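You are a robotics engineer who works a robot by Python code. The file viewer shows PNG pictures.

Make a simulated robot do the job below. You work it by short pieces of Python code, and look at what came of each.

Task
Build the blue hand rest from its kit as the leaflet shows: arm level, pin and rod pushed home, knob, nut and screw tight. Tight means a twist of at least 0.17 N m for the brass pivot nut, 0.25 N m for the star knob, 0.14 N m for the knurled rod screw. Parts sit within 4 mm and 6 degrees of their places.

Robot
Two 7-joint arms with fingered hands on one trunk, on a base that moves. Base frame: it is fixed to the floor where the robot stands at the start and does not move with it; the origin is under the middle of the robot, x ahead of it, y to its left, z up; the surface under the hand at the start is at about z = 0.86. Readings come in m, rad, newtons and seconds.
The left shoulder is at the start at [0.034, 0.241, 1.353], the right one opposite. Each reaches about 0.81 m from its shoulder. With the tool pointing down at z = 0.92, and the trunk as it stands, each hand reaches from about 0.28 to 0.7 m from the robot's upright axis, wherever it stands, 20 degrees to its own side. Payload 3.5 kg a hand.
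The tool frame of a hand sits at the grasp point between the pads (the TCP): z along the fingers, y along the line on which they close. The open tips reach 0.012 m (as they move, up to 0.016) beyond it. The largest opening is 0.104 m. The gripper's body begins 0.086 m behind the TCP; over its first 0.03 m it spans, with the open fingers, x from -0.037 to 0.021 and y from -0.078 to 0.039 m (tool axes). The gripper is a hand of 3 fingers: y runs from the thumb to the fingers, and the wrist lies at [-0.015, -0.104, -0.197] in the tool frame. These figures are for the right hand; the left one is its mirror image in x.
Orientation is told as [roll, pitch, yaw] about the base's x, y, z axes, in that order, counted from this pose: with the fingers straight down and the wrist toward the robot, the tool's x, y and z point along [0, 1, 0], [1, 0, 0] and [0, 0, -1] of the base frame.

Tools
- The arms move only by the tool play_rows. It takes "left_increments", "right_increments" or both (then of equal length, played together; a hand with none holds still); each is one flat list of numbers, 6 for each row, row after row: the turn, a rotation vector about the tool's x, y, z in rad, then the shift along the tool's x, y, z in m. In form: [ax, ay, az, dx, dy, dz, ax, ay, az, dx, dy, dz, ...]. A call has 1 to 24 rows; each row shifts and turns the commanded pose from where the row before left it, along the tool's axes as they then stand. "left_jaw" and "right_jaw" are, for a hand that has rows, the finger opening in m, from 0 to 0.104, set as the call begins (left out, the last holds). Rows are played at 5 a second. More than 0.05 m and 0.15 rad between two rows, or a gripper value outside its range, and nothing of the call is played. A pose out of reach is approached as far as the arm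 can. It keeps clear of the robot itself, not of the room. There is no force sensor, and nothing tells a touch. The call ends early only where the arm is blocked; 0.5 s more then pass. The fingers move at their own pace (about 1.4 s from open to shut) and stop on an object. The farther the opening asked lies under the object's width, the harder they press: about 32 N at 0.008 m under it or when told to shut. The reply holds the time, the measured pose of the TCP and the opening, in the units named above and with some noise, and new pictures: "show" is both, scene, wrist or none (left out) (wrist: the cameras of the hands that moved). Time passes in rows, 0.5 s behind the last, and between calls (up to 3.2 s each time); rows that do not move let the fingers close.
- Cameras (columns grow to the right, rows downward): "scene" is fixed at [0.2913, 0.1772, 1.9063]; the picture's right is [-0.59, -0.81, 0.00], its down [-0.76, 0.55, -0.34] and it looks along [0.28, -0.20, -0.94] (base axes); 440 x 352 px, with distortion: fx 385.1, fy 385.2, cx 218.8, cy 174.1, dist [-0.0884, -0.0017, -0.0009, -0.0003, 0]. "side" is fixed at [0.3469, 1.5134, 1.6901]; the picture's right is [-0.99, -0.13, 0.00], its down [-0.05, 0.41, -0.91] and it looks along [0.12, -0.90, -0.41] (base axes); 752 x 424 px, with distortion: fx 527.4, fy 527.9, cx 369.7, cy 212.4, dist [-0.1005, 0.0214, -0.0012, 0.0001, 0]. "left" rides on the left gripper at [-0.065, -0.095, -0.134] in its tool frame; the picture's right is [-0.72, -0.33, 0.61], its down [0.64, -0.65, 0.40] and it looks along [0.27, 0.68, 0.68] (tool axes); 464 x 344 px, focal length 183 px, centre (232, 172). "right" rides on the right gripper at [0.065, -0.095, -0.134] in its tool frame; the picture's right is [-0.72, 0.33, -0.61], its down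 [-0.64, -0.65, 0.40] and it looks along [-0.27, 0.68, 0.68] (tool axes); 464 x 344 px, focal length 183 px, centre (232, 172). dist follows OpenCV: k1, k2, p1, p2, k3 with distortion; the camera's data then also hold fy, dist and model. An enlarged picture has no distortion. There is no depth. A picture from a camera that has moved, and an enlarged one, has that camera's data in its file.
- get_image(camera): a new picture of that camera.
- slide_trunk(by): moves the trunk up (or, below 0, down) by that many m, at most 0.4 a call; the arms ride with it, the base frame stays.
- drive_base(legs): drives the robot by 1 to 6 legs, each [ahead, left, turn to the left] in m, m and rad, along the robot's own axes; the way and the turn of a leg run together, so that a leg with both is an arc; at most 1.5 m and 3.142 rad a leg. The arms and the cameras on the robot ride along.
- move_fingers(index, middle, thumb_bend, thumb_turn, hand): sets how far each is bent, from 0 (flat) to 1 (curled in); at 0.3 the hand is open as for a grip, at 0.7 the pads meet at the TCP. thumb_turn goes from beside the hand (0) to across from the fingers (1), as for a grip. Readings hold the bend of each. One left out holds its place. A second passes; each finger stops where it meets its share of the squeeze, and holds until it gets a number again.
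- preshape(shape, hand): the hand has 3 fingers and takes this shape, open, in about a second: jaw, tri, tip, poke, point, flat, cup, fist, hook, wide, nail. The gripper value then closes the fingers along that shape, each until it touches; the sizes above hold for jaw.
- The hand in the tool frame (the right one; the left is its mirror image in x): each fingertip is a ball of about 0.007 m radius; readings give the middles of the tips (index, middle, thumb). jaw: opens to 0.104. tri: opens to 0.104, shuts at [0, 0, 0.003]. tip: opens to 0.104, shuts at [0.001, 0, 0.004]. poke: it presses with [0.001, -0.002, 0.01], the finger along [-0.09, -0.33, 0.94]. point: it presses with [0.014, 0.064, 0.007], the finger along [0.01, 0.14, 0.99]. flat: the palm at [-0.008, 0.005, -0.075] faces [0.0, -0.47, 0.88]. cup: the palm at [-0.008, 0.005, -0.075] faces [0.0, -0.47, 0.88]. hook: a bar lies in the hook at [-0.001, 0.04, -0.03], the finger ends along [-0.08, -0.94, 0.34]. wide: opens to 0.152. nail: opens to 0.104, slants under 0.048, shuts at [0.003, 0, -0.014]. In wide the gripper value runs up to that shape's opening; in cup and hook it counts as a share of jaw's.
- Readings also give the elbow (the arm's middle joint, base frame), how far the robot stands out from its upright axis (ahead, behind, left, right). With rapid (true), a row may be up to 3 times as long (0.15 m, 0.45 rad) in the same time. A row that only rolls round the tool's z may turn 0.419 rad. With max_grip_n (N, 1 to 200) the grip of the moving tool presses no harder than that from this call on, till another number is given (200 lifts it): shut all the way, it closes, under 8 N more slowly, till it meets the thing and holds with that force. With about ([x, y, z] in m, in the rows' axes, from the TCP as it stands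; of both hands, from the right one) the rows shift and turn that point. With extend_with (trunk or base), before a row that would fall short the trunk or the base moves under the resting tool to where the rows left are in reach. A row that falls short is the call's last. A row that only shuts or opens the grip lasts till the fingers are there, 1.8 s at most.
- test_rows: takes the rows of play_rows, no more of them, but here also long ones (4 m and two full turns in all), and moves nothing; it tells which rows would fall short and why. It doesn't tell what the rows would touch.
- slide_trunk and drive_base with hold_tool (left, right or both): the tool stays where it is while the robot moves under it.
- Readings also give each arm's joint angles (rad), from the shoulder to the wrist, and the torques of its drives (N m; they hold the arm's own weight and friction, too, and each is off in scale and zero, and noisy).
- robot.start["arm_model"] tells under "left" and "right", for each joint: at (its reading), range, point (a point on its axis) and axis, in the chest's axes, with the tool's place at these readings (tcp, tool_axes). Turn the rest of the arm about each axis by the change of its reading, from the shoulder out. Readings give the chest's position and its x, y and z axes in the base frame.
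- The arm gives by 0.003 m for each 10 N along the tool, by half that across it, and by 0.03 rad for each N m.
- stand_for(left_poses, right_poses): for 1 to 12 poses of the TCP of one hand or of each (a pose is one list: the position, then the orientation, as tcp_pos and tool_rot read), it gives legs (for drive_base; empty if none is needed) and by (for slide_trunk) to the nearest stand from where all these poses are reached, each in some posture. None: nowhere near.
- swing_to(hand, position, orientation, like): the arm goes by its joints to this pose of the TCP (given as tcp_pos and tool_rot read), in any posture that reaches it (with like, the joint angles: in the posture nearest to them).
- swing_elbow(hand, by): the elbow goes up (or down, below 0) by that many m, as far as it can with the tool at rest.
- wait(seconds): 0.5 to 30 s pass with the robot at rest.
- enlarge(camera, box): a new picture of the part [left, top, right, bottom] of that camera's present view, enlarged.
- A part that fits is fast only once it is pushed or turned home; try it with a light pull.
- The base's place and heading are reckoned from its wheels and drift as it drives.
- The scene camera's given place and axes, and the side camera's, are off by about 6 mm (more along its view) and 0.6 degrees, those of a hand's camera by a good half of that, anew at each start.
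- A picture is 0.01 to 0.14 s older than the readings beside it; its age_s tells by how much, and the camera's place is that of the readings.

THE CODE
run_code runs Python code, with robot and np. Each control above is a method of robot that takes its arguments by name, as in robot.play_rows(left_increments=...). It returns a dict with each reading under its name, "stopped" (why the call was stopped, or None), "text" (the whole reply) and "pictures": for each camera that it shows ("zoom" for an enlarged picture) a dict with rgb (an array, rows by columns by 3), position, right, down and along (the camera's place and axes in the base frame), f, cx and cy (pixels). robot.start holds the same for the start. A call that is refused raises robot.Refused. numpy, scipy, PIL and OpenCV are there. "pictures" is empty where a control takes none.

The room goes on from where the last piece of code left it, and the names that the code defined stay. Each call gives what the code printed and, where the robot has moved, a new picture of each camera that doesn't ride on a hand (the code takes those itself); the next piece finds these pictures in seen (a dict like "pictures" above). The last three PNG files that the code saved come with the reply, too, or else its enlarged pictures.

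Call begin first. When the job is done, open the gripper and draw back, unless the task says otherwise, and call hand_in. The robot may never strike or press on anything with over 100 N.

Request:
begin()

```text
The code runs in /workdir/runs/start0.
clock: 0.0
left_tcp_pos: [0.4223, 0.1177, 1.0998]
left_tool_rot: [-0.002, -0.003, 0.001]
left_width: 0.1039
left_shape: jaw
left_bend: [0.3, 0.3, 0.3, 0.97]
left_fingertips: [[-0.0061, 0.0573, 0.0033], [0.0112, 0.0589, 0.0036], [0.0, -0.0596, 0.0019]]
left_joint angles: [0.435, 0.065, -0.456, 2.229, -0.058, -1.974, 0.435]
left_joint torques: [8.65, -0.84, 1.13, 5.18, -0.26, 0.59, 0.0]
left_elbow: [0.1717, 0.2476, 1.0821]
right_tcp_pos: [0.4238, -0.2876, 1.1704]
right_tool_rot: [0.001, -0.001, -0.001]
right_width: 0.1035
right_shape: jaw
right_bend: [0.3, 0.3, 0.3, 0.97]
right_fingertips: [[0.0056, 0.0579, 0.0038], [-0.0109, 0.0583, 0.004], [-0.0002, -0.0591, 0.0017]]
right_joint angles: [0.646, 0.937, -0.33, 2.288, 0.86, -1.735, 0.752]
right_joint torques: [8.75, 5.34, 4.52, 1.51, -0.4, 0.55, 0.05]
right_elbow: [0.1643, -0.4762, 1.2162]
trunk travel left (down, up): [-0.448, 0.306]
robot x, y, heading: [-0.0, 0.0019, 0.0]
stands out: [0.5, 0.24, 0.314, 0.555]
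chest position: [0.0147, 0.0002, 1.3541]
chest axes: [[0.9992, 0.0, -0.0397], [0.0, 1.0, 0.0], [0.0397, 0.0, 0.9992]]
at 0 s; pictures: scene, side
```

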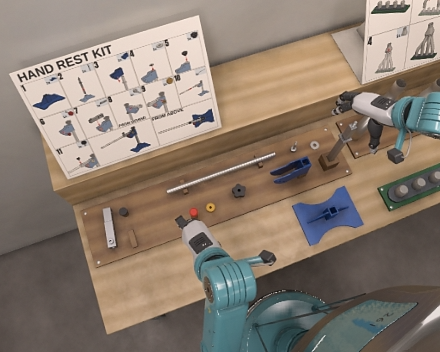

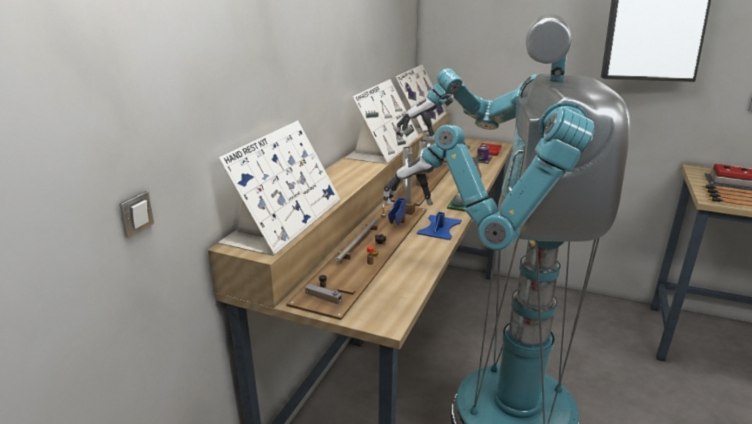

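```python
from PIL import Image
import numpy as np, cv2
def sv(p,name):
    Image.fromarray(p['rgb'] if isinstance(p,dict) else p).save(name)
r=robot.enlarge(camera='scene',box=[0,10,230,190]); sv(r['pictures']['zoom'],'a.png'); print(r['text'])
r=robot.enlarge(camera='scene',box=[70,150,230,280]); sv(r['pictures']['zoom'],'b.png')
r=robot.enlarge(camera='scene',box=[220,120,380,250]); sv(r['pictures']['zoom'],'c.png')
print(robot.start.keys()); print(robot.start['arm_model'])
```

```text
1.82 times; it has an f, cx and cy of its own
dict_keys(['stopped', 'text', 'clock', 'left_tcp_pos', 'left_tool_rot', 'left_width', 'left_shape', 'left_bend', 'left_fingertips', 'left_joint angles', 'left_joint torques', 'left_elbow', 'right_tcp_pos', 'right_tool_rot', 'right_width', 'right_shape', 'right_bend', 'right_fingertips', 'right_joint angles', 'right_joint torques', 'right_elbow', 'trunk travel left (down, up)', 'robot x, y, heading', 'stands out', 'chest position', 'chest axes', 'pictures', 'arm_model'])
{'left': {'at': [0.43424, 0.0651, -0.45501, 2.22861, -0.05742, -1.97397, 0.43389], 'range': [[-1.15192, 2.96706], [-0.40143, 2.56563], [-2.56563, 2.56563], [0.03491, 2.51327], [-2.86234, 2.86234], [-2.00713, 2.00713], [-3.00197, 3.00197]], 'point': [[0.02, 0.1735, 0.0], [0.02, 0.2405, 0.0], [0.058, 0.2464, -0.0819], [0.1704, 0.2475, -0.2629], [0.2299, 0.2068, -0.2032], [0.3052, 0.1336, -0.0457], [0.34, 0.1336, -0.0883]], 'axis': [[0.0, -1.0, 0.0], [0.9072, 0.0, 0.4208], [-0.4199, -0.065, 0.9052], [-0.3741, -0.8963, -0.2379], [-0.3976, 0.3868, -0.832], [-0.3255, -0.9073, -0.2663], [-0.633, -0.0001, 0.7741]], 'slides': [False, False, False, False, False, False, False], 'tcp': [0.4174, 0.1185, -0.2386], 'tool_axes': [[0.0, 1.0, 0.0001], [0.9992, 0.0, 0.0397], [0.0397, 0.0001, -0.9992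]]}, 'right': {'at': [0.64507, 0.93654, -0.33057, 2.28882, 0.8608, -1.73556, 0.75241], 'range': [[-1.15192, 2.96706], [-0.40143, 2.56563], [-2.56563, 2.56563], [0.03491, 2.51327], [-2.86234, 2.86234], [-2.00713, 2.00713], [-3.00197, 3.00197]], 'point': [[0.02, -0.1735, 0.0], [0.02, -0.2405, 0.0], [0.0522, -0.3134, -0.0428], [0.1537, -0.4779, -0.1325], [0.219, -0.4316, -0.084], [0.3048, -0.3039, 0.0262], [0.3396, -0.3039, -0.0163]], 'axis': [[0.0, -1.0, 0.0], [-0.7991, 0.0, -0.6012], [0.3563, -0.8055, -0.4736], [-0.1987, -0.5605, 0.804], [0.4532, 0.6748, 0.5825], [0.5295, -0.7294, 0.4331], [0.6331, 0.0, -0.7741]], 'slides': [False, False, False, False, False, False, False], 'tcp': [0.417, -0.2888, -0.1667], 'tool_axes': [[-0.0007, 1.0, -0.0005], [0.9992, 0.0007, 0.0397], [0.0397, -0.0005, -0.9992]]}}
at 0 s; pictures: a.png, b.png, c.png
```

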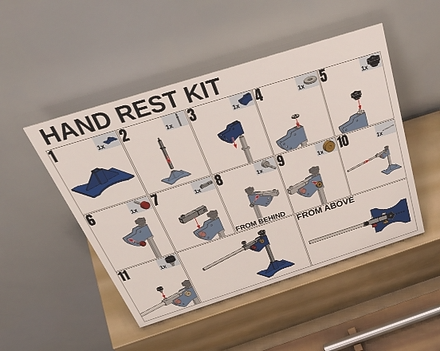

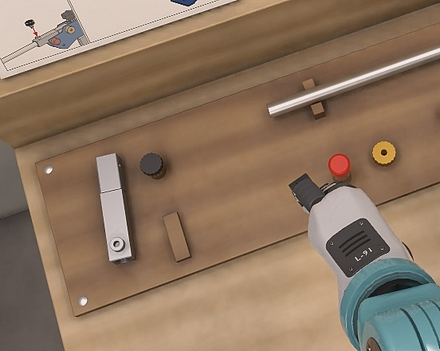

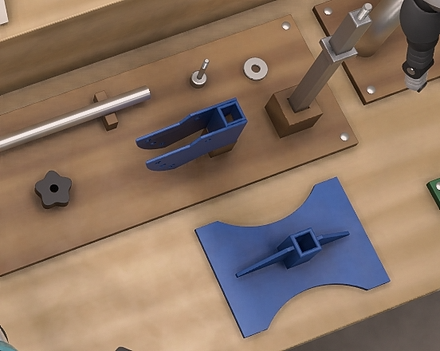

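```python
def zoom(cam,box,name=None,scale=1):
    r=robot.enlarge(camera=cam,box=[int(b) for b in box]); p=r['pictures']['zoom']
    if name:
        im=p['rgb']
        if scale!=1: im=cv2.resize(im,None,fx=scale,fy=scale,interpolation=cv2.INTER_CUBIC)
        sv(im,name)
    return p
def tile(ims,n,name,scale=1):
    ims=[i['rgb'] if isinstance(i,dict) else i for i in ims]
    h=max(i.shape[0] for i in ims); w=max(i.shape[1] for i in ims)
    rows=(len(ims)+n-1)//n
    o=np.zeros((rows*h,n*w,3),np.uint8)
    for k,i in enumerate(ims):
        o[(k//n)*h:(k//n)*h+i.shape[0],(k%n)*w:(k%n)*w+i.shape[1]]=i
    if scale!=1: o=cv2.resize(o,None,fx=scale,fy=scale,interpolation=cv2.INTER_CUBIC)
    sv(o,name)
def zc(cam,c,s,asp=0.8):
    return zoom(cam,[c[0]-s/2,c[1]-s*asp/2,c[0]+s/2,c[1]+s*asp/2])
cs=[(55,90),(105,78),(145,66),(183,58)]
tile([zc('scene',c,70) for c in cs],2,'a.png',1.5)
cs=[(65,125),(105,115),(145,103),(188,92)]
tile([zc('scene',c,70) for c in cs],2,'b.png',1.5)
cs=[(80,155),(125,142),(180,125),(160,100)]
tile([zc('scene',c,70) for c in cs],2,'c.png',1.5)
```

```text
at 0 s; pictures: a.png, b.png, c.png
```

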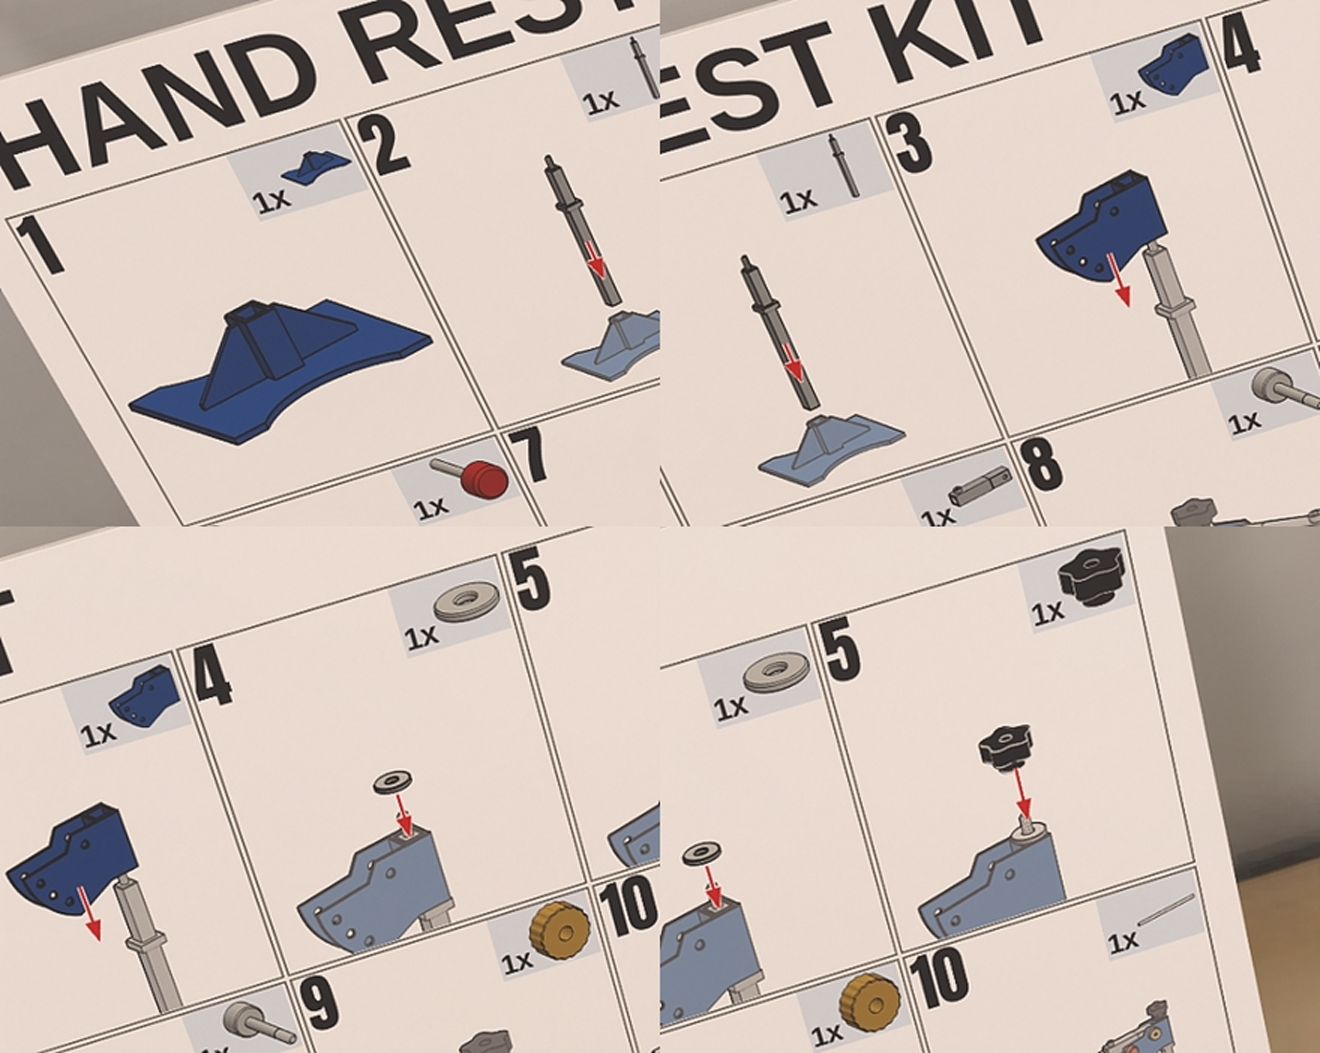

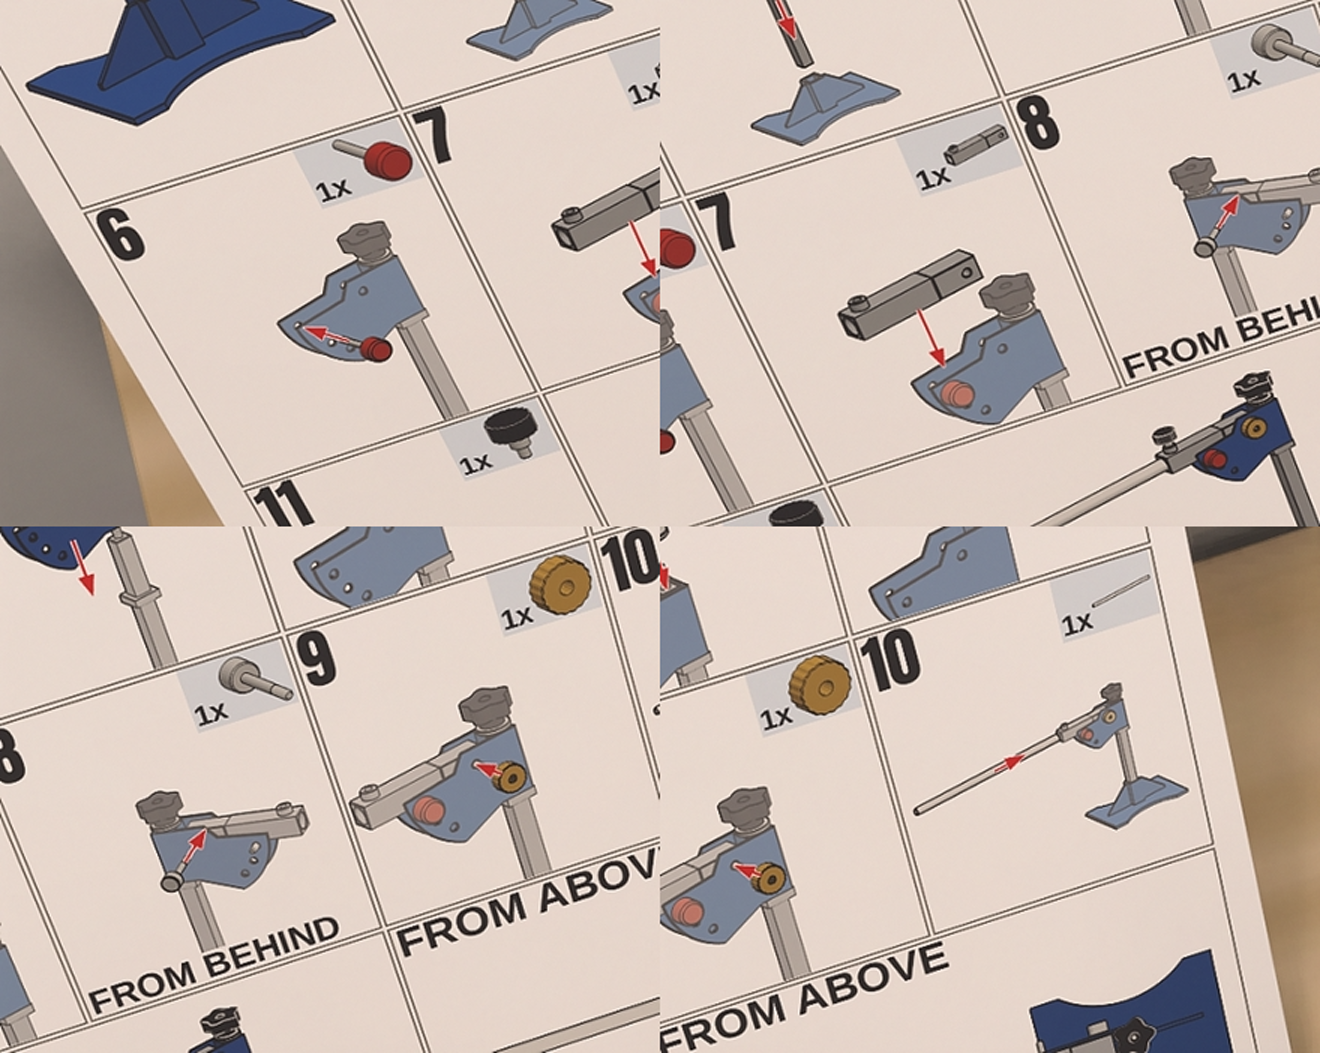

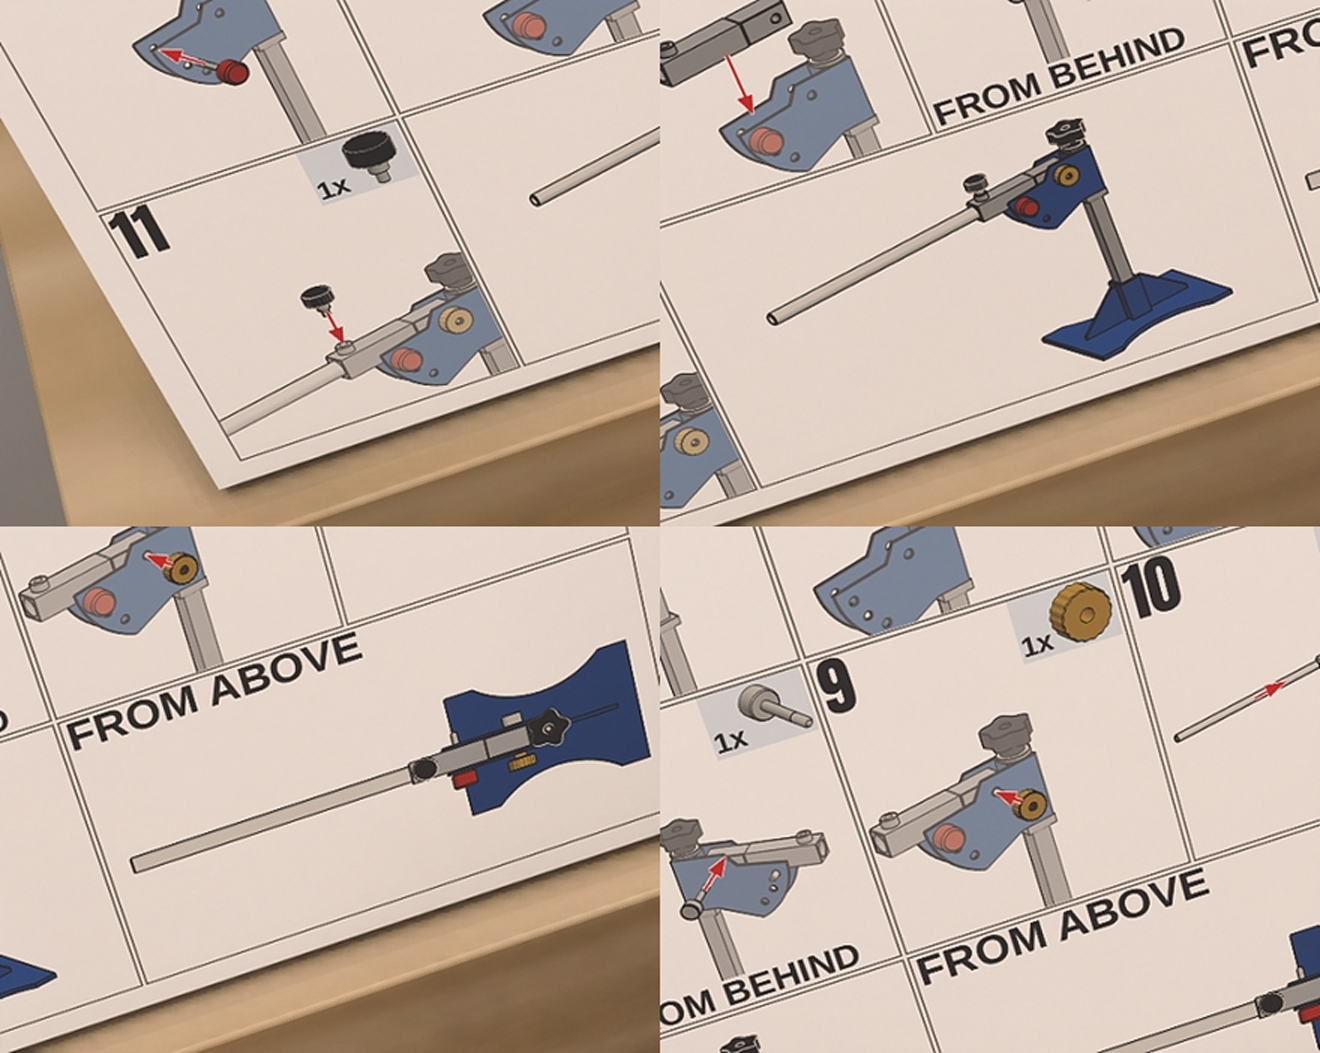

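```python
cs=[(65,124),(103,121),(132,113),(158,103),(130,137),(201,120)]
tile([zc('scene',c,36) for c in cs],3,'a.png',1.2)
cs=[(330,212),(290,172),(335,150),(305,147),(235,190),(202,210)]
tile([zc('scene',c,s) for c,s in zip(cs,[80,56,70,40,40,40])],3,'b.png',1.2)
cs=[(440,225),(400,205),(375,250),(325,288),(355,243),(410,180)]
tile([zc('side',c,s,0.5638) for c,s in zip(cs,[90,90,70,80,90,130])],2,'c.png',1)
```

```text
at 0 s; pictures: a.png, b.png, c.png
```

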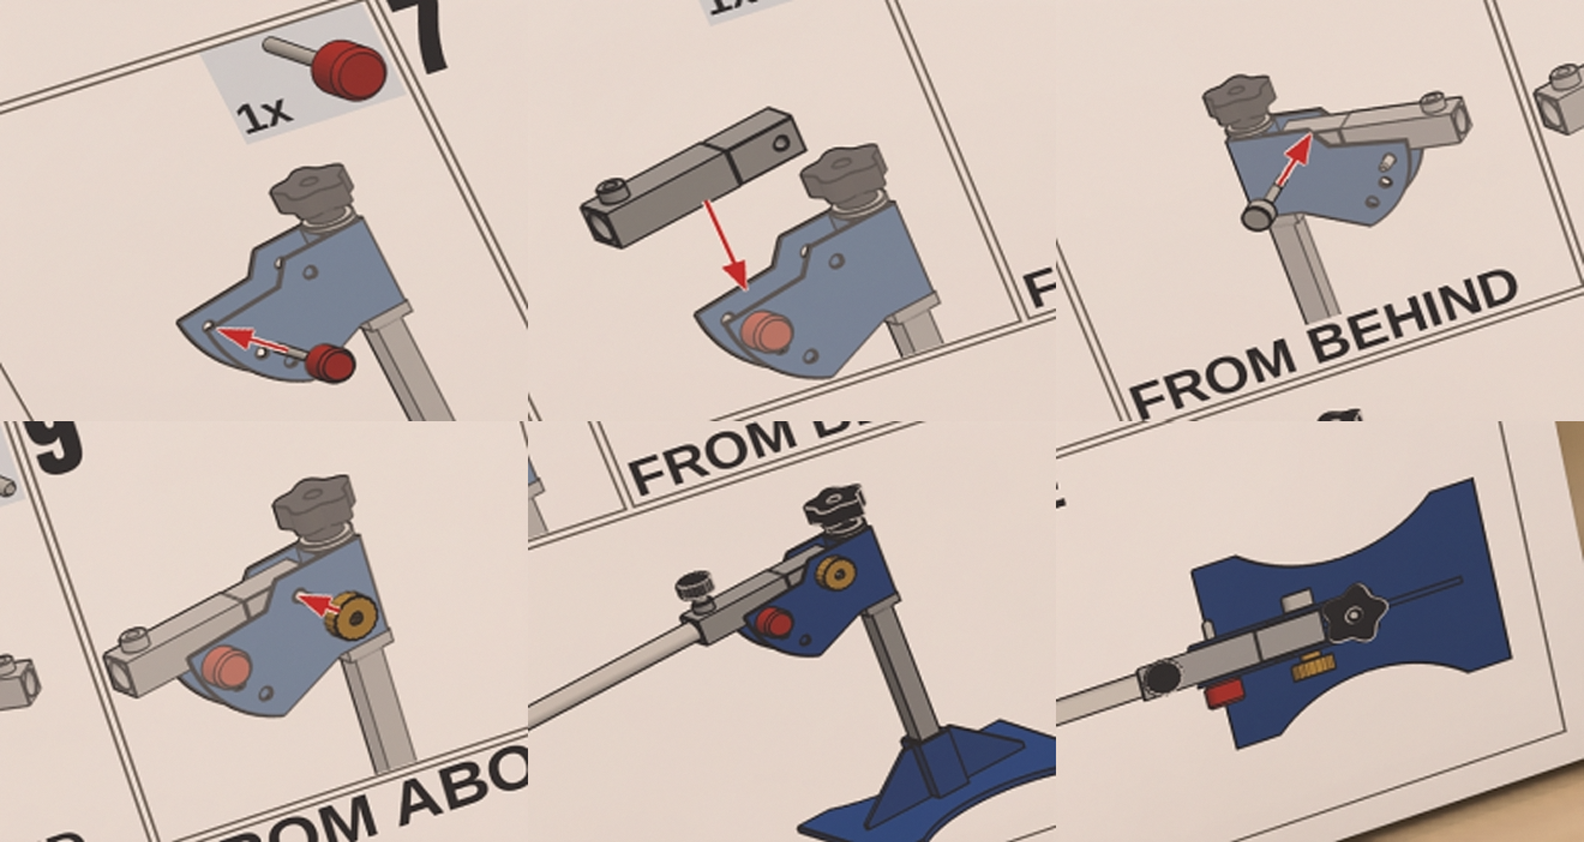

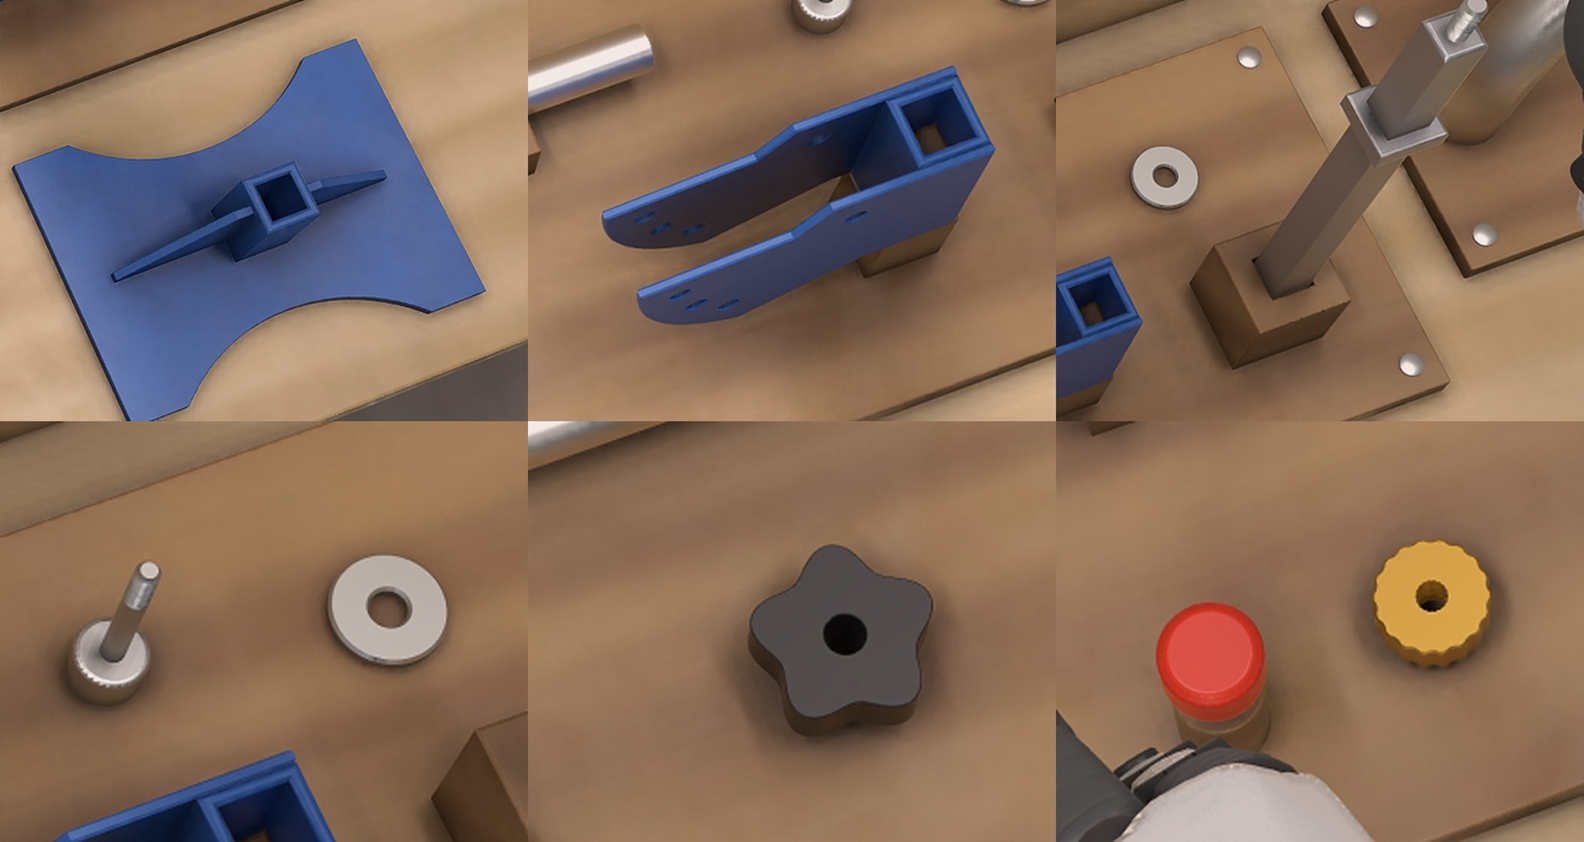

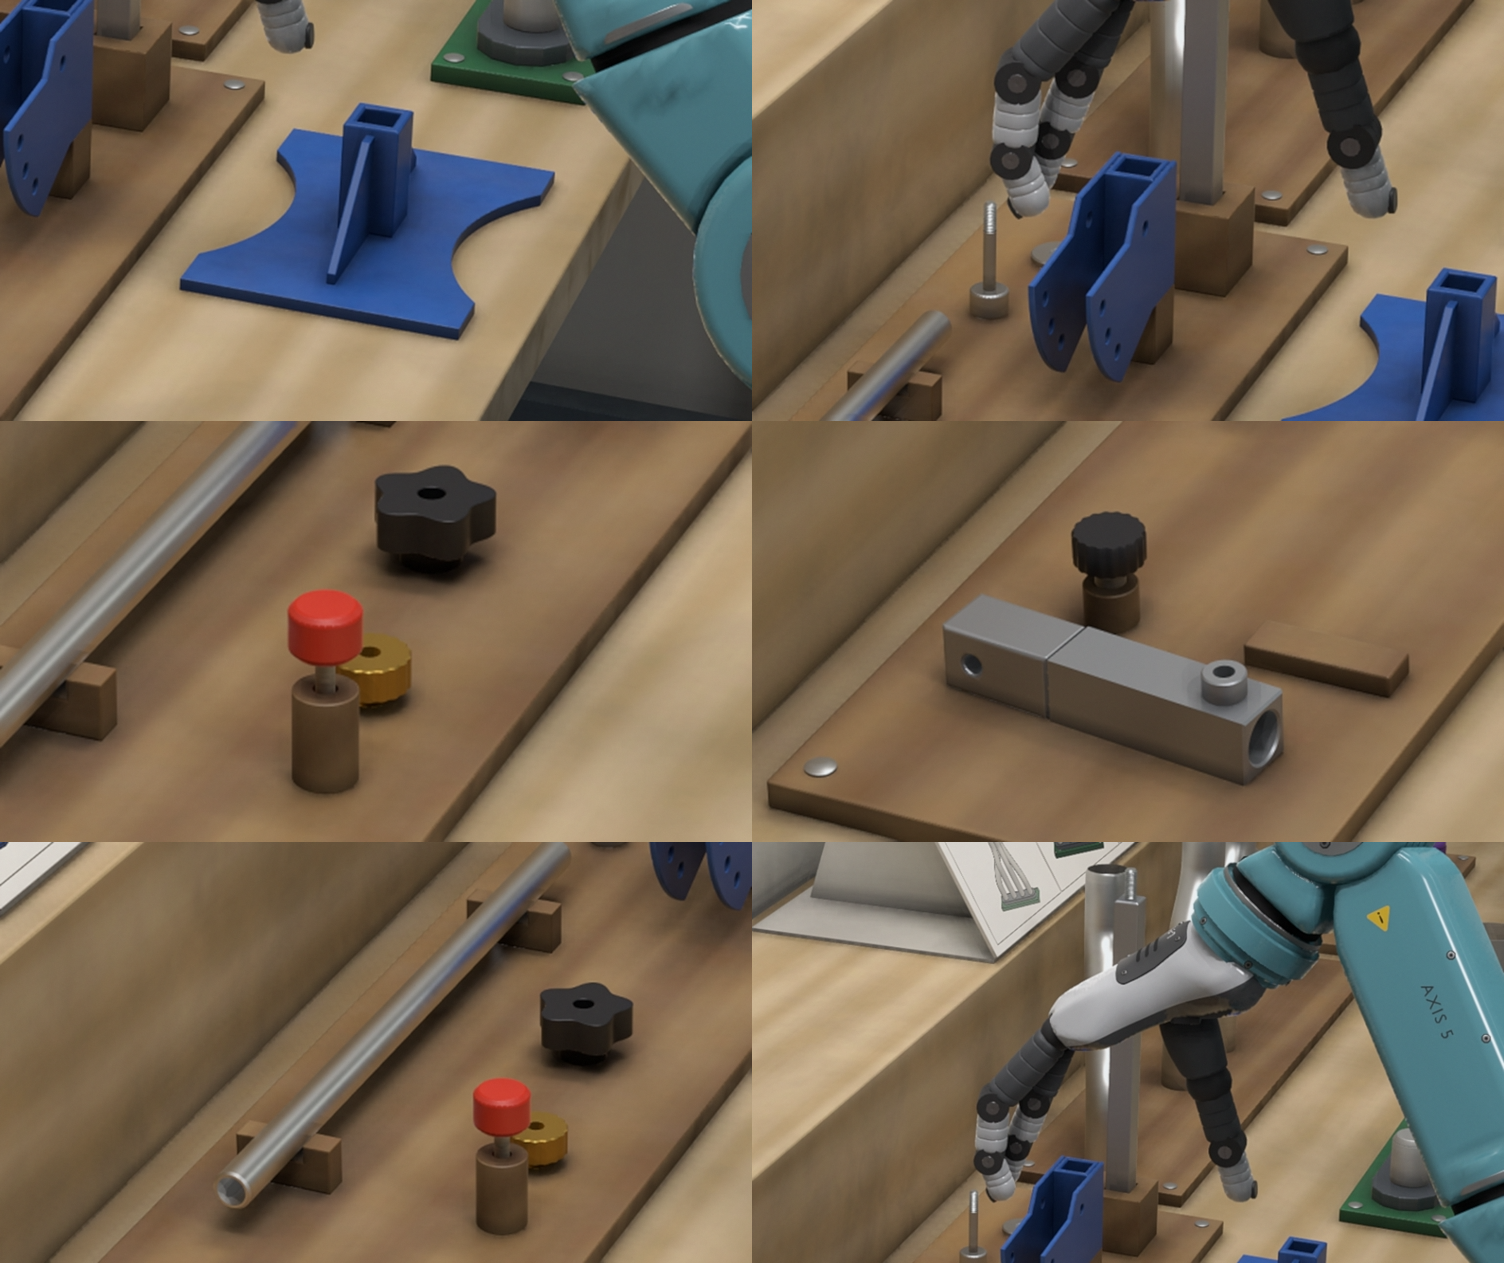

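```python
import time
for c in ['scene','side']:
    p=robot.start['pictures'][c]
    print({k:v for k,v in p.items() if k!='rgb'})
r=robot.get_image(camera='left'); print(r['text']); pl=r['pictures']['left']; print({k:v for k,v in pl.items() if k!='rgb'}); print(r.keys())
r=robot.get_image(camera='right'); pr=r['pictures']['right']
tile([pl,pr],2,'a.png',1.7)
r=robot.enlarge(camera='right',box=[100,100,200,175]); print(r['text'], r.keys()); print({k:v for k,v in r['pictures']['zoom'].items() if k!='rgb'}, r['pictures']['zoom']['rgb'].shape)
r=robot.enlarge(camera='scene',box=[100,100,140,132]); print(r['text'], r.keys()); print({k:v for k,v in r['pictures']['zoom'].items() if k!='rgb'}, r['pictures']['zoom']['rgb'].shape)
r=robot.enlarge(camera='scene',box=[100,100,140,180]); print(r['text'], r.keys()); print({k:v for k,v in r['pictures']['zoom'].items() if k!='rgb'}, r['pictures']['zoom']['rgb'].shape)
import os; print(os.listdir('.'))
```

```text
{'position': array([0.2913, 0.1772, 1.9063]), 'right': array([-0.5853, -0.8108,  0.    ]), 'down': array([-0.7612,  0.5494, -0.3445]), 'along': array([ 0.2793, -0.2016, -0.9388]), 'f': 385.1, 'cx': 218.8, 'cy': 174.1, 'fy': 385.2, 'dist': array([-0.0884, -0.0017, -0.0009, -0.0003,  0.    ]), 'model': 'radial', 'age_s': 0.04}
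{'position': array([0.3469, 1.5134, 1.6901]), 'right': array([-0.9917, -0.1284,  0.    ]), 'down': array([-0.0532,  0.4109, -0.9101]), 'along': array([ 0.1169, -0.9026, -0.4143]), 'f': 527.4, 'cx': 369.7, 'cy': 212.4, 'fy': 527.9, 'dist': array([-1.005e-01,  2.140e-02, -1.200e-03,  1.000e-04,  0.000e+00]), 'model': 'radial', 'age_s': 0.04}
taken
{'position': array([0.3275, 0.0528, 1.2335]), 'right': array([-0.3257, -0.7197, -0.6132]), 'down': array([-0.6539,  0.6399, -0.4036]), 'along': array([ 0.6829,  0.2695, -0.679 ]), 'f': 183.2, 'cx': 232.0, 'cy': 172.0, 'age_s': 0.034}
dict_keys(['stopped', 'text', 'taken', 'pictures'])
4.59 times; it has an f, cx and cy of its own dict_keys(['stopped', 'text', '4.59 times; it has an f, cx and cy of its own', 'pictures'])
{'position': array([ 0.3301, -0.2248,  1.3053]), 'right': array([ 0.3274, -0.718 ,  0.6142]), 'down': array([-0.6521, -0.6421, -0.403 ]), 'along': array([ 0.6837, -0.2686, -0.6785]), 'f': 840.2, 'cx': 608.1, 'cy': 330.2, 'age_s': 0.029} (344, 464, 3)
10.74 times; it has an f, cx and cy of its own dict_keys(['stopped', 'text', '10.74 times; it has an f, cx and cy of its own', 'pictures'])
{'position': array([0.2913, 0.1772, 1.9063]), 'right': array([-0.5853, -0.8108,  0.    ]), 'down': array([-0.7612,  0.5494, -0.3445]), 'along': array([ 0.2793, -0.2016, -0.9388]), 'f': 4135.1, 'cx': 1290.2, 'cy': 804.2, 'age_s': 0.04} (351, 440, 3)
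4.34 times; it has an f, cx and cy of its own dict_keys(['stopped', 'text', '4.34 times; it has an f, cx and cy of its own', 'pictures'])
{'position': array([0.2913, 0.1772, 1.9063]), 'right': array([-0.5853, -0.8108,  0.    ]), 'down': array([-0.7612,  0.5494, -0.3445]), 'along': array([ 0.2793, -0.2016, -0.9388]), 'f': 1671.0, 'cx': 652.2, 'cy': 324.7, 'age_s': 0.04} (351, 440, 3)
['now.json', '.link', '.new', 'a.png', '.mark', 'c.png', '.shown', 'printed.txt', 'pics', 'b.png']
at 0 s; pictures: a.png
```

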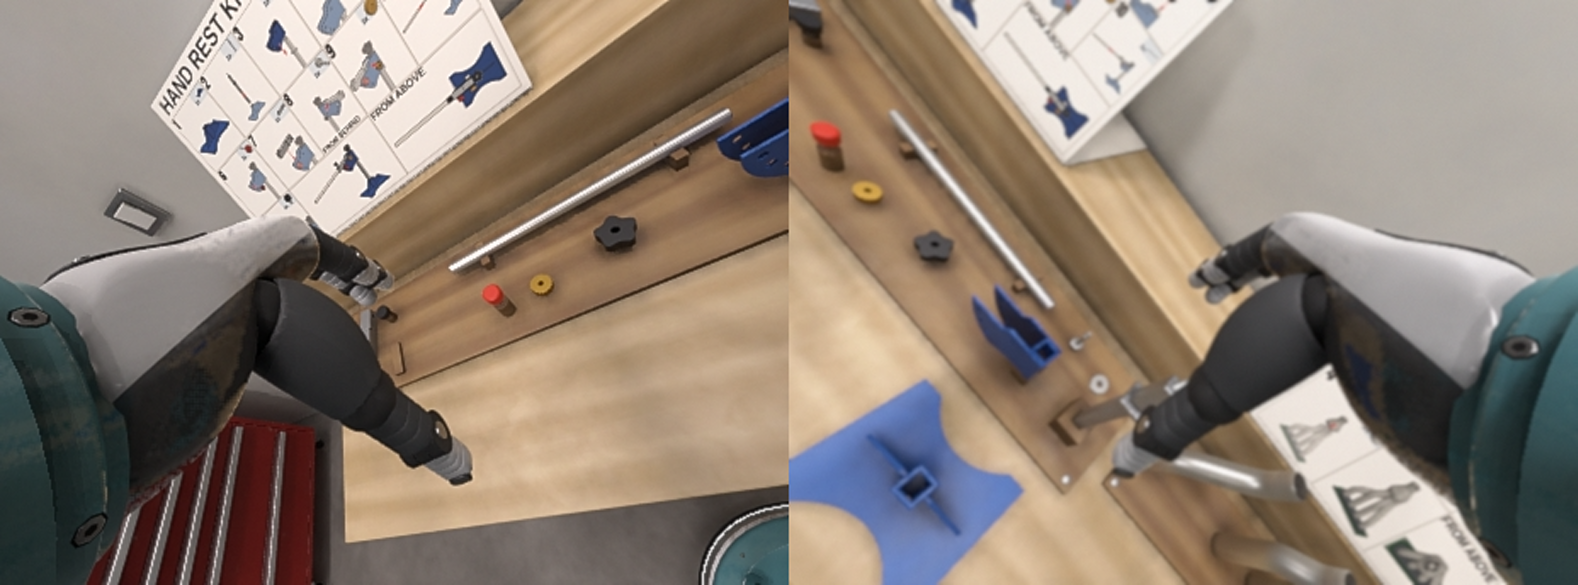

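```python
from scipy.spatial.transform import Rotation as Rot
from scipy.optimize import least_squares
np.set_printoptions(precision=4,suppress=True,linewidth=150)
A=np.array
def unit(v): v=A(v,float); return v/np.linalg.norm(v)
def ortho(M):
    U,_,Vt=np.linalg.svd(M); return U@Vt
def camR(p): return ortho(np.stack([p['right'],p['down'],p['along']],1))
def rawproj(p,X):
    X=A(X,float); q=(X-p['position'])@camR(p); x=q[...,0]/q[...,2]; y=q[...,1]/q[...,2]
    if 'dist' in p:
        k1,k2,p1,p2,k3=p['dist']; r2=x*x+y*y; s=1+k1*r2+k2*r2**2+k3*r2**3
        x,y=x*s+2*p1*x*y+p2*(r2+2*x*x), y*s+p1*(r2+2*y*y)+2*p2*x*y
    return np.stack([p['cx']+p['f']*x,p['cy']+p.get('fy',p['f'])*y],-1)
def rawray(p,uv):
    if 'dist' in p:
        K=A([[p['f'],0,p['cx']],[0,p['fy'],p['cy']],[0,0,1]])
        x,y=cv2.undistortPoints(A([[uv]],float),K,p['dist'])[0,0]
    else: x,y=(uv[0]-p['cx'])/p['f'],(uv[1]-p['cy'])/p['f']
    return A(p['position']),unit(camR(p)@A([x,y,1]))
def tri_rays(rs):
    M=np.zeros((3,3)); b=np.zeros(3)
    for o,d in rs:
        P=np.eye(3)-np.outer(d,d); M+=P; b+=P@o
    X=np.linalg.solve(M,b)
    return X,[round(float(np.linalg.norm(np.cross(X-o,d)))*1000,2) for o,d in rs]
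def onz(ray,z):
    o,d=ray; return o+d*(z-o[2])/d[2]
S0=robot.start['pictures']['scene']; D0=robot.start['pictures']['side']
pts={'base socket':((333,210),(440.3,213.8)),'bracket sock':((306,161),(401.5,199.5)),'pin top':((193.7,212),(370.3,247.5)),'nut':((211,207),(374.5,253)),'knob':((239,190),(380,237)),'screw':((124.5,211),(323,277.7))}
for k,(a,b) in pts.items():
    print(k,tri_rays([rawray(S0,a),rawray(D0,b)]))
for k,a,z in [('matTL',(79,210),.87),('matBL',(95,268),.87),('matTR',(328,124),.87),('matBR',(353,171),.87),('tabBL',(107,334),.86),('tabR',(440,215),.86),('rodL',(167,191),.89),('rodR',(275,154),.89),('postb',(329,160),.9),('washer',(314,145),.87),('bolt',(293,149),.87),('arm0',(106,209),.89),('arm1',(112,247),.89)]:
    print(k,onz(rawray(S0,a),z))
```

```text
base socket (array([ 0.3205, -0.2293,  0.8998]), [4.45, 4.45])
bracket sock (array([ 0.4641, -0.2428,  0.9431]), [5.94, 5.94])
pin top (array([0.5345, 0.0809, 0.914 ]), [4.08, 4.08])
nut (array([0.5286, 0.0291, 0.8669]), [5.27, 5.27])
knob (array([ 0.5204, -0.0611,  0.8794]), [4.75, 4.75])
screw (array([0.6538, 0.2307, 0.8867]), [4.41, 4.41])
matTL [0.7421 0.3356 0.87  ]
matBL [0.5765 0.3787 0.87  ]
matTR [ 0.5368 -0.4092  0.87  ]
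matBR [ 0.3789 -0.3673  0.87  ]
tabBL [0.416  0.4409 0.86  ]
tabR [ 0.1282 -0.49    0.86  ]
rodL [0.6372 0.1045 0.89  ]
rodR [ 0.549  -0.2079  0.89  ]
postb [ 0.4419 -0.3179  0.9   ]
washer [ 0.5088 -0.3281  0.87  ]
bolt [ 0.5355 -0.2688  0.87  ]
arm0 [0.692  0.2695 0.89  ]
arm1 [0.5924 0.3094 0.89  ]
at 0 s; pictures: none, as the robot has not moved
```

```python
rs=[robot.wait(seconds=0.5) for i in range(12)]
print(rs[-1]['text'])
for k in ['left_tcp_pos','left_tool_rot','right_tcp_pos','right_tool_rot','left_joint angles','right_joint angles','left_joint torques','right_joint torques','left_width','robot x, y, heading','chest position']:
    a=A([r[k] for r in rs],float); print(k,a.mean(0),a.std(0))
ps=[robot.get_image(camera='right')['pictures']['right'] for i in range(6)]
for p in ps: print(p['position'],p['right'],p['along'])
```

```text
clock: 6.1
left_tcp_pos: [0.4223, 0.1178, 1.0998]
left_tool_rot: [-0.002, -0.003, 0.001]
left_width: 0.1039
left_shape: jaw
left_bend: [0.3, 0.3, 0.3, 0.97]
left_fingertips: [[-0.0061, 0.0573, 0.0033], [0.0112, 0.0589, 0.0036], [0.0, -0.0596, 0.0019]]
left_joint angles: [0.435, 0.065, -0.456, 2.229, -0.058, -1.974, 0.435]
left_joint torques: [8.91, -1.11, 1.21, 5.1, -0.25, 0.57, 0.0]
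left_elbow: [0.1717, 0.2476, 1.0821]
right_tcp_pos: [0.4238, -0.2876, 1.1704]
right_tool_rot: [0.001, -0.001, -0.001]
right_width: 0.1035
right_shape: jaw
right_bend: [0.3, 0.3, 0.3, 0.97]
right_fingertips: [[0.0056, 0.0579, 0.0038], [-0.0109, 0.0583, 0.004], [-0.0002, -0.0591, 0.0017]]
right_joint angles: [0.646, 0.937, -0.33, 2.288, 0.86, -1.735, 0.752]
right_joint torques: [8.69, 5.36, 4.54, 1.5, -0.4, 0.56, 0.05]
right_elbow: [0.1643, -0.4762, 1.2162]
trunk travel left (down, up): [-0.448, 0.306]
robot x, y, heading: [-0.0, 0.0019, 0.0]
stands out: [0.5, 0.24, 0.314, 0.555]
chest position: [0.0147, 0.0002, 1.3541]
chest axes: [[0.9992, 0.0, -0.0397], [0.0, 1.0, 0.0], [0.0397, 0.0, 0.9992]]
left_tcp_pos [0.4223 0.1178 1.0998] [0. 0. 0.]
left_tool_rot [-0.002 -0.003  0.001] [0. 0. 0.]
right_tcp_pos [ 0.4238 -0.2876  1.1704] [0. 0. 0.]
right_tool_rot [ 0.001 -0.001 -0.001] [0. 0. 0.]
left_joint angles [ 0.435  0.065 -0.456  2.229 -0.058 -1.974  0.435] [0. 0. 0. 0. 0. 0. 0.]
right_joint angles [ 0.6458  0.937  -0.33    2.288   0.86   -1.735   0.752 ] [0.0006 0.     0.     0.     0.     0.     0.    ]
left_joint torques [ 8.7342 -1.0558  1.0858  5.0892 -0.2592  0.5842  0.0092] [0.0829 0.1126 0.0654 0.0874 0.0126 0.0155 0.0119]
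right_joint torques [ 8.7442  5.35    4.5083  1.5058 -0.395   0.545   0.05  ] [0.053  0.0569 0.0241 0.0301 0.0087 0.0096 0.0082]
left_width 0.10390000000000003 2.7755575615628914e-17
robot x, y, heading [0.     0.0019 0.    ] [0. 0. 0.]
chest position [0.0147 0.0002 1.3541] [0. 0. 0.]
[ 0.3301 -0.2248  1.3053] [ 0.3275 -0.718   0.6142] [ 0.6837 -0.2686 -0.6785]
[ 0.3301 -0.2248  1.3053] [ 0.3275 -0.718   0.6142] [ 0.6837 -0.2686 -0.6785]
[ 0.3301 -0.2248  1.3053] [ 0.3275 -0.718   0.6142] [ 0.6837 -0.2686 -0.6785]
[ 0.3301 -0.2248  1.3053] [ 0.3275 -0.718   0.6142] [ 0.6837 -0.2686 -0.6785]
[ 0.3301 -0.2248  1.3053] [ 0.3275 -0.718   0.6142] [ 0.6837 -0.2686 -0.6785]
[ 0.3301 -0.2248  1.3053] [ 0.3275 -0.718   0.6142] [ 0.6837 -0.2686 -0.6785]
at 6 s; pictures: scene, side
```

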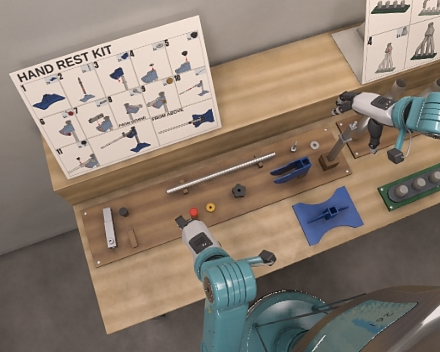

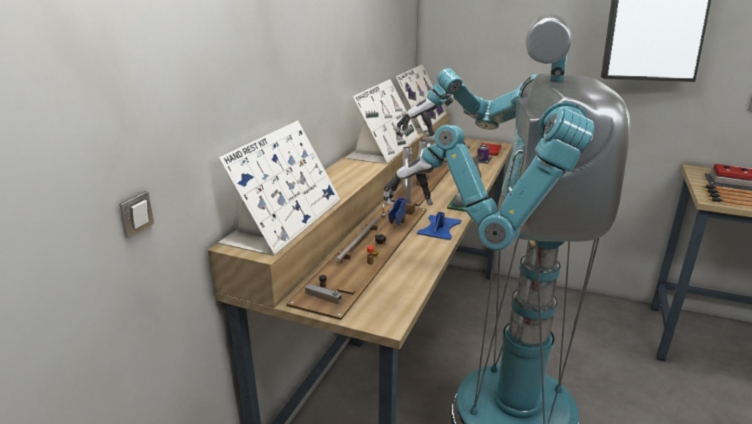

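```python
R0=A([[0,1,0],[1,0,0],[0,0,-1]],float).T
def rpy2R(r): return Rot.from_euler('xyz',r).as_matrix()@R0
def R2rpy(R): return Rot.from_matrix(R@R0.T).as_euler('xyz')
def rv(v): return Rot.from_rotvec(A(v,float)).as_matrix()
def lg(R): return Rot.from_matrix(R).as_rotvec()
rad=np.radians; deg=np.degrees
def Rz(d): return rv([0,0,rad(d)])
def Ry(d): return rv([0,rad(d),0])
def Rx(d): return rv([rad(d),0,0])
AM=robot.start['arm_model']
def fk(h,q,full=False):
    m=AM[h]; R=np.eye(3); t=np.zeros(3); ax=[];pt=[]
    for i in range(7):
        a=unit(m['axis'][i]); p=A(m['point'][i])
        ax.append(R@a); pt.append(R@p+t)
        Ri=rv(a*(q[i]-m['at'][i])); t=t+R@(p-Ri@p); R=R@Ri
    P=R@A(m['tcp'])+t; RR=R@ortho(A(m['tool_axes']).T)
    return (P,RR,A(ax),A(pt)) if full else (P,RR)
def chest(r): return A(r['chest position']),ortho(A(r['chest axes']).T)
def fkw(h,r):
    c,C=chest(r); P,R=fk(h,r[h+'_joint angles']); return c+C@P,C@R
def meas(h,r=None):
    r=r or last; return A(r[h+'_tcp_pos']),rpy2R(r[h+'_tool_rot'])
last=rs[-1]
cmd={}
for h in ['left','right']:
    c,C=chest(robot.start); cmd[h]=(c+C@A(AM[h]['tcp']),C@ortho(A(AM[h]['tool_axes']).T))
    print(h,cmd[h][0],R2rpy(cmd[h][1]),meas(h)[0],fkw(h,last)[0])
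LOG=[]
def upd(r):
    global last
    last=r; LOG.append(({k:v for k,v in r.items() if k!='pictures'},{h:(cmd[h][0].copy(),cmd[h][1].copy()) for h in cmd}))
    if r.get('stopped'): print('STOPPED:',r['stopped'])
    return r
def mkrows(p0,Rr0,ways,step=0.03,ang=0.1):
    rows=[];p=p0.copy();R=Rr0.copy();poses=[]
    for w in ways:
        P,Q=A(w[0],float),w[1]; st=w[2] if len(w)>2 else step
        a=lg(R.T@Q); n=int(max(1,np.ceil(np.linalg.norm(P-p)/st-1e-9),np.ceil(np.linalg.norm(a)/ang-1e-9)))
        d=(P-p)/n
        for i in range(n):
            rows.append(list(a/n)+list(R.T@d)); p=p+d; R=R@rv(a/n); poses.append((p.copy(),R.copy()))
    return rows,poses
def err(h):
    p,R=meas(h); return (p-cmd[h][0])*1000, deg(lg(R@cmd[h][1].T))
def status(h):
    p,R=meas(h); e=err(h)
    print(h,'t',last['clock'],'p',p,'rpy',deg(R2rpy(R)).round(1),'err mm',e[0].round(1),'deg',e[1].round(2),'w',last[h+'_width'],'q',A(last[h+'_joint angles']).round(2))
def path(h,ways,step=0.03,ang=0.1,jaw=None,quiet=False,**kw):
    rows,poses=mkrows(*cmd[h],ways,step,ang)
    for i in range(0,len(rows),24):
        a={h+'_increments':[float(x) for r in rows[i:i+24] for x in r]}
        if jaw is not None: a[h+'_jaw']=float(jaw)
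        r=robot.play_rows(**a,**kw)
        cmd[h]=poses[min(i+24,len(rows))-1]; upd(r)
        e=err(h)
        if r.get('stopped') or np.linalg.norm(e[0])>8 or np.linalg.norm(e[1])>4:
            print('!! off',r['text'][:400]); status(h); raise RuntimeError('move ended off its aim')
    if not quiet: status(h)
    return r
def go(h,p=None,R=None,**kw):
    return path(h,[(cmd[h][0] if p is None else p,cmd[h][1] if R is None else R)],**kw)
def rel(h,d,**kw): return go(h,cmd[h][0]+A(d,float),**kw)
def test(h,ways):
    rows,_=mkrows(*cmd[h],ways,0.5,1.0)
    return robot.test_rows(**{h+'_increments':[float(x) for r in rows for x in r]})['text']
print(test('right',[(cmd['right'][0]+[0,0.03,0.03],Rz(15)@cmd['right'][1])]))
r=go('right',cmd['right'][0]+[0,0.03,0.03],Rz(15)@cmd['right'][1]); print(r['text']); print(fkw('right',r)[0])
```

```text
left [0.4223 0.1187 1.0991] [ 0.0001  0.     -0.    ] [0.4223 0.1178 1.0998] [0.4224 0.1184 1.0995]
right [ 0.4248 -0.2886  1.171 ] [-0.0005  0.      0.0007] [ 0.4238 -0.2876  1.1704] [ 0.4253 -0.2891  1.1715]
every row is in reach
right fingertips at the last pose, as now bent (base frame): [[0.479, -0.238, 1.198], [0.484, -0.254, 1.197], [0.367, -0.274, 1.199]]
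right t 7.1 p [ 0.4254 -0.2577  1.2022] rpy [-0.2  0.  15.1] err mm [0.6 0.9 1.2] deg [-0.14 -0.04  0.09] w 0.1035 q [ 0.78  0.89 -0.35  2.25  1.02 -1.74  0.56]
clock: 7.1
left_tcp_pos: [0.4224, 0.1179, 1.0997]
left_tool_rot: [-0.002, -0.003, 0.001]
left_width: 0.1039
left_shape: jaw
left_bend: [0.3, 0.3, 0.3, 0.97]
left_fingertips: [[-0.0061, 0.0573, 0.0033], [0.0112, 0.0589, 0.0036], [0.0, -0.0596, 0.0019]]
left_joint angles: [0.435, 0.065, -0.456, 2.229, -0.058, -1.974, 0.435]
left_joint torques: [8.63, -0.9, 1.21, 5.09, -0.2, 0.6, 0.0]
left_elbow: [0.1717, 0.2476, 1.0821]
right_tcp_pos: [0.4254, -0.2577, 1.2022]
right_tool_rot: [-0.003, 0.0, 0.264]
right_width: 0.1035
right_shape: jaw
right_bend: [0.3, 0.3, 0.3, 0.97]
right_fingertips: [[0.0056, 0.0579, 0.0038], [-0.0109, 0.0583, 0.004], [-0.0002, -0.0591, 0.0017]]
right_joint angles: [0.778, 0.887, -0.353, 2.248, 1.025, -1.735, 0.557]
right_joint torques: [9.13, 4.36, 4.45, 1.0, -0.24, 0.69, 0.03]
right_elbow: [0.1869, -0.4667, 1.2264]
right joints allow a turn about the tool's z of: [2.269, -3.491]
trunk travel left (down, up): [-0.448, 0.306]
robot x, y, heading: [-0.0, 0.0019, 0.0]
stands out: [0.504, 0.24, 0.314, 0.545]
chest position: [0.0148, 0.0004, 1.3541]
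chest axes: [[0.9992, 0.0, -0.0398], [0.0, 1.0, -0.0001], [0.0398, 0.0001, 0.9992]]
[ 0.4254 -0.2576  1.2001]
at 7 s; pictures: scene, side
```

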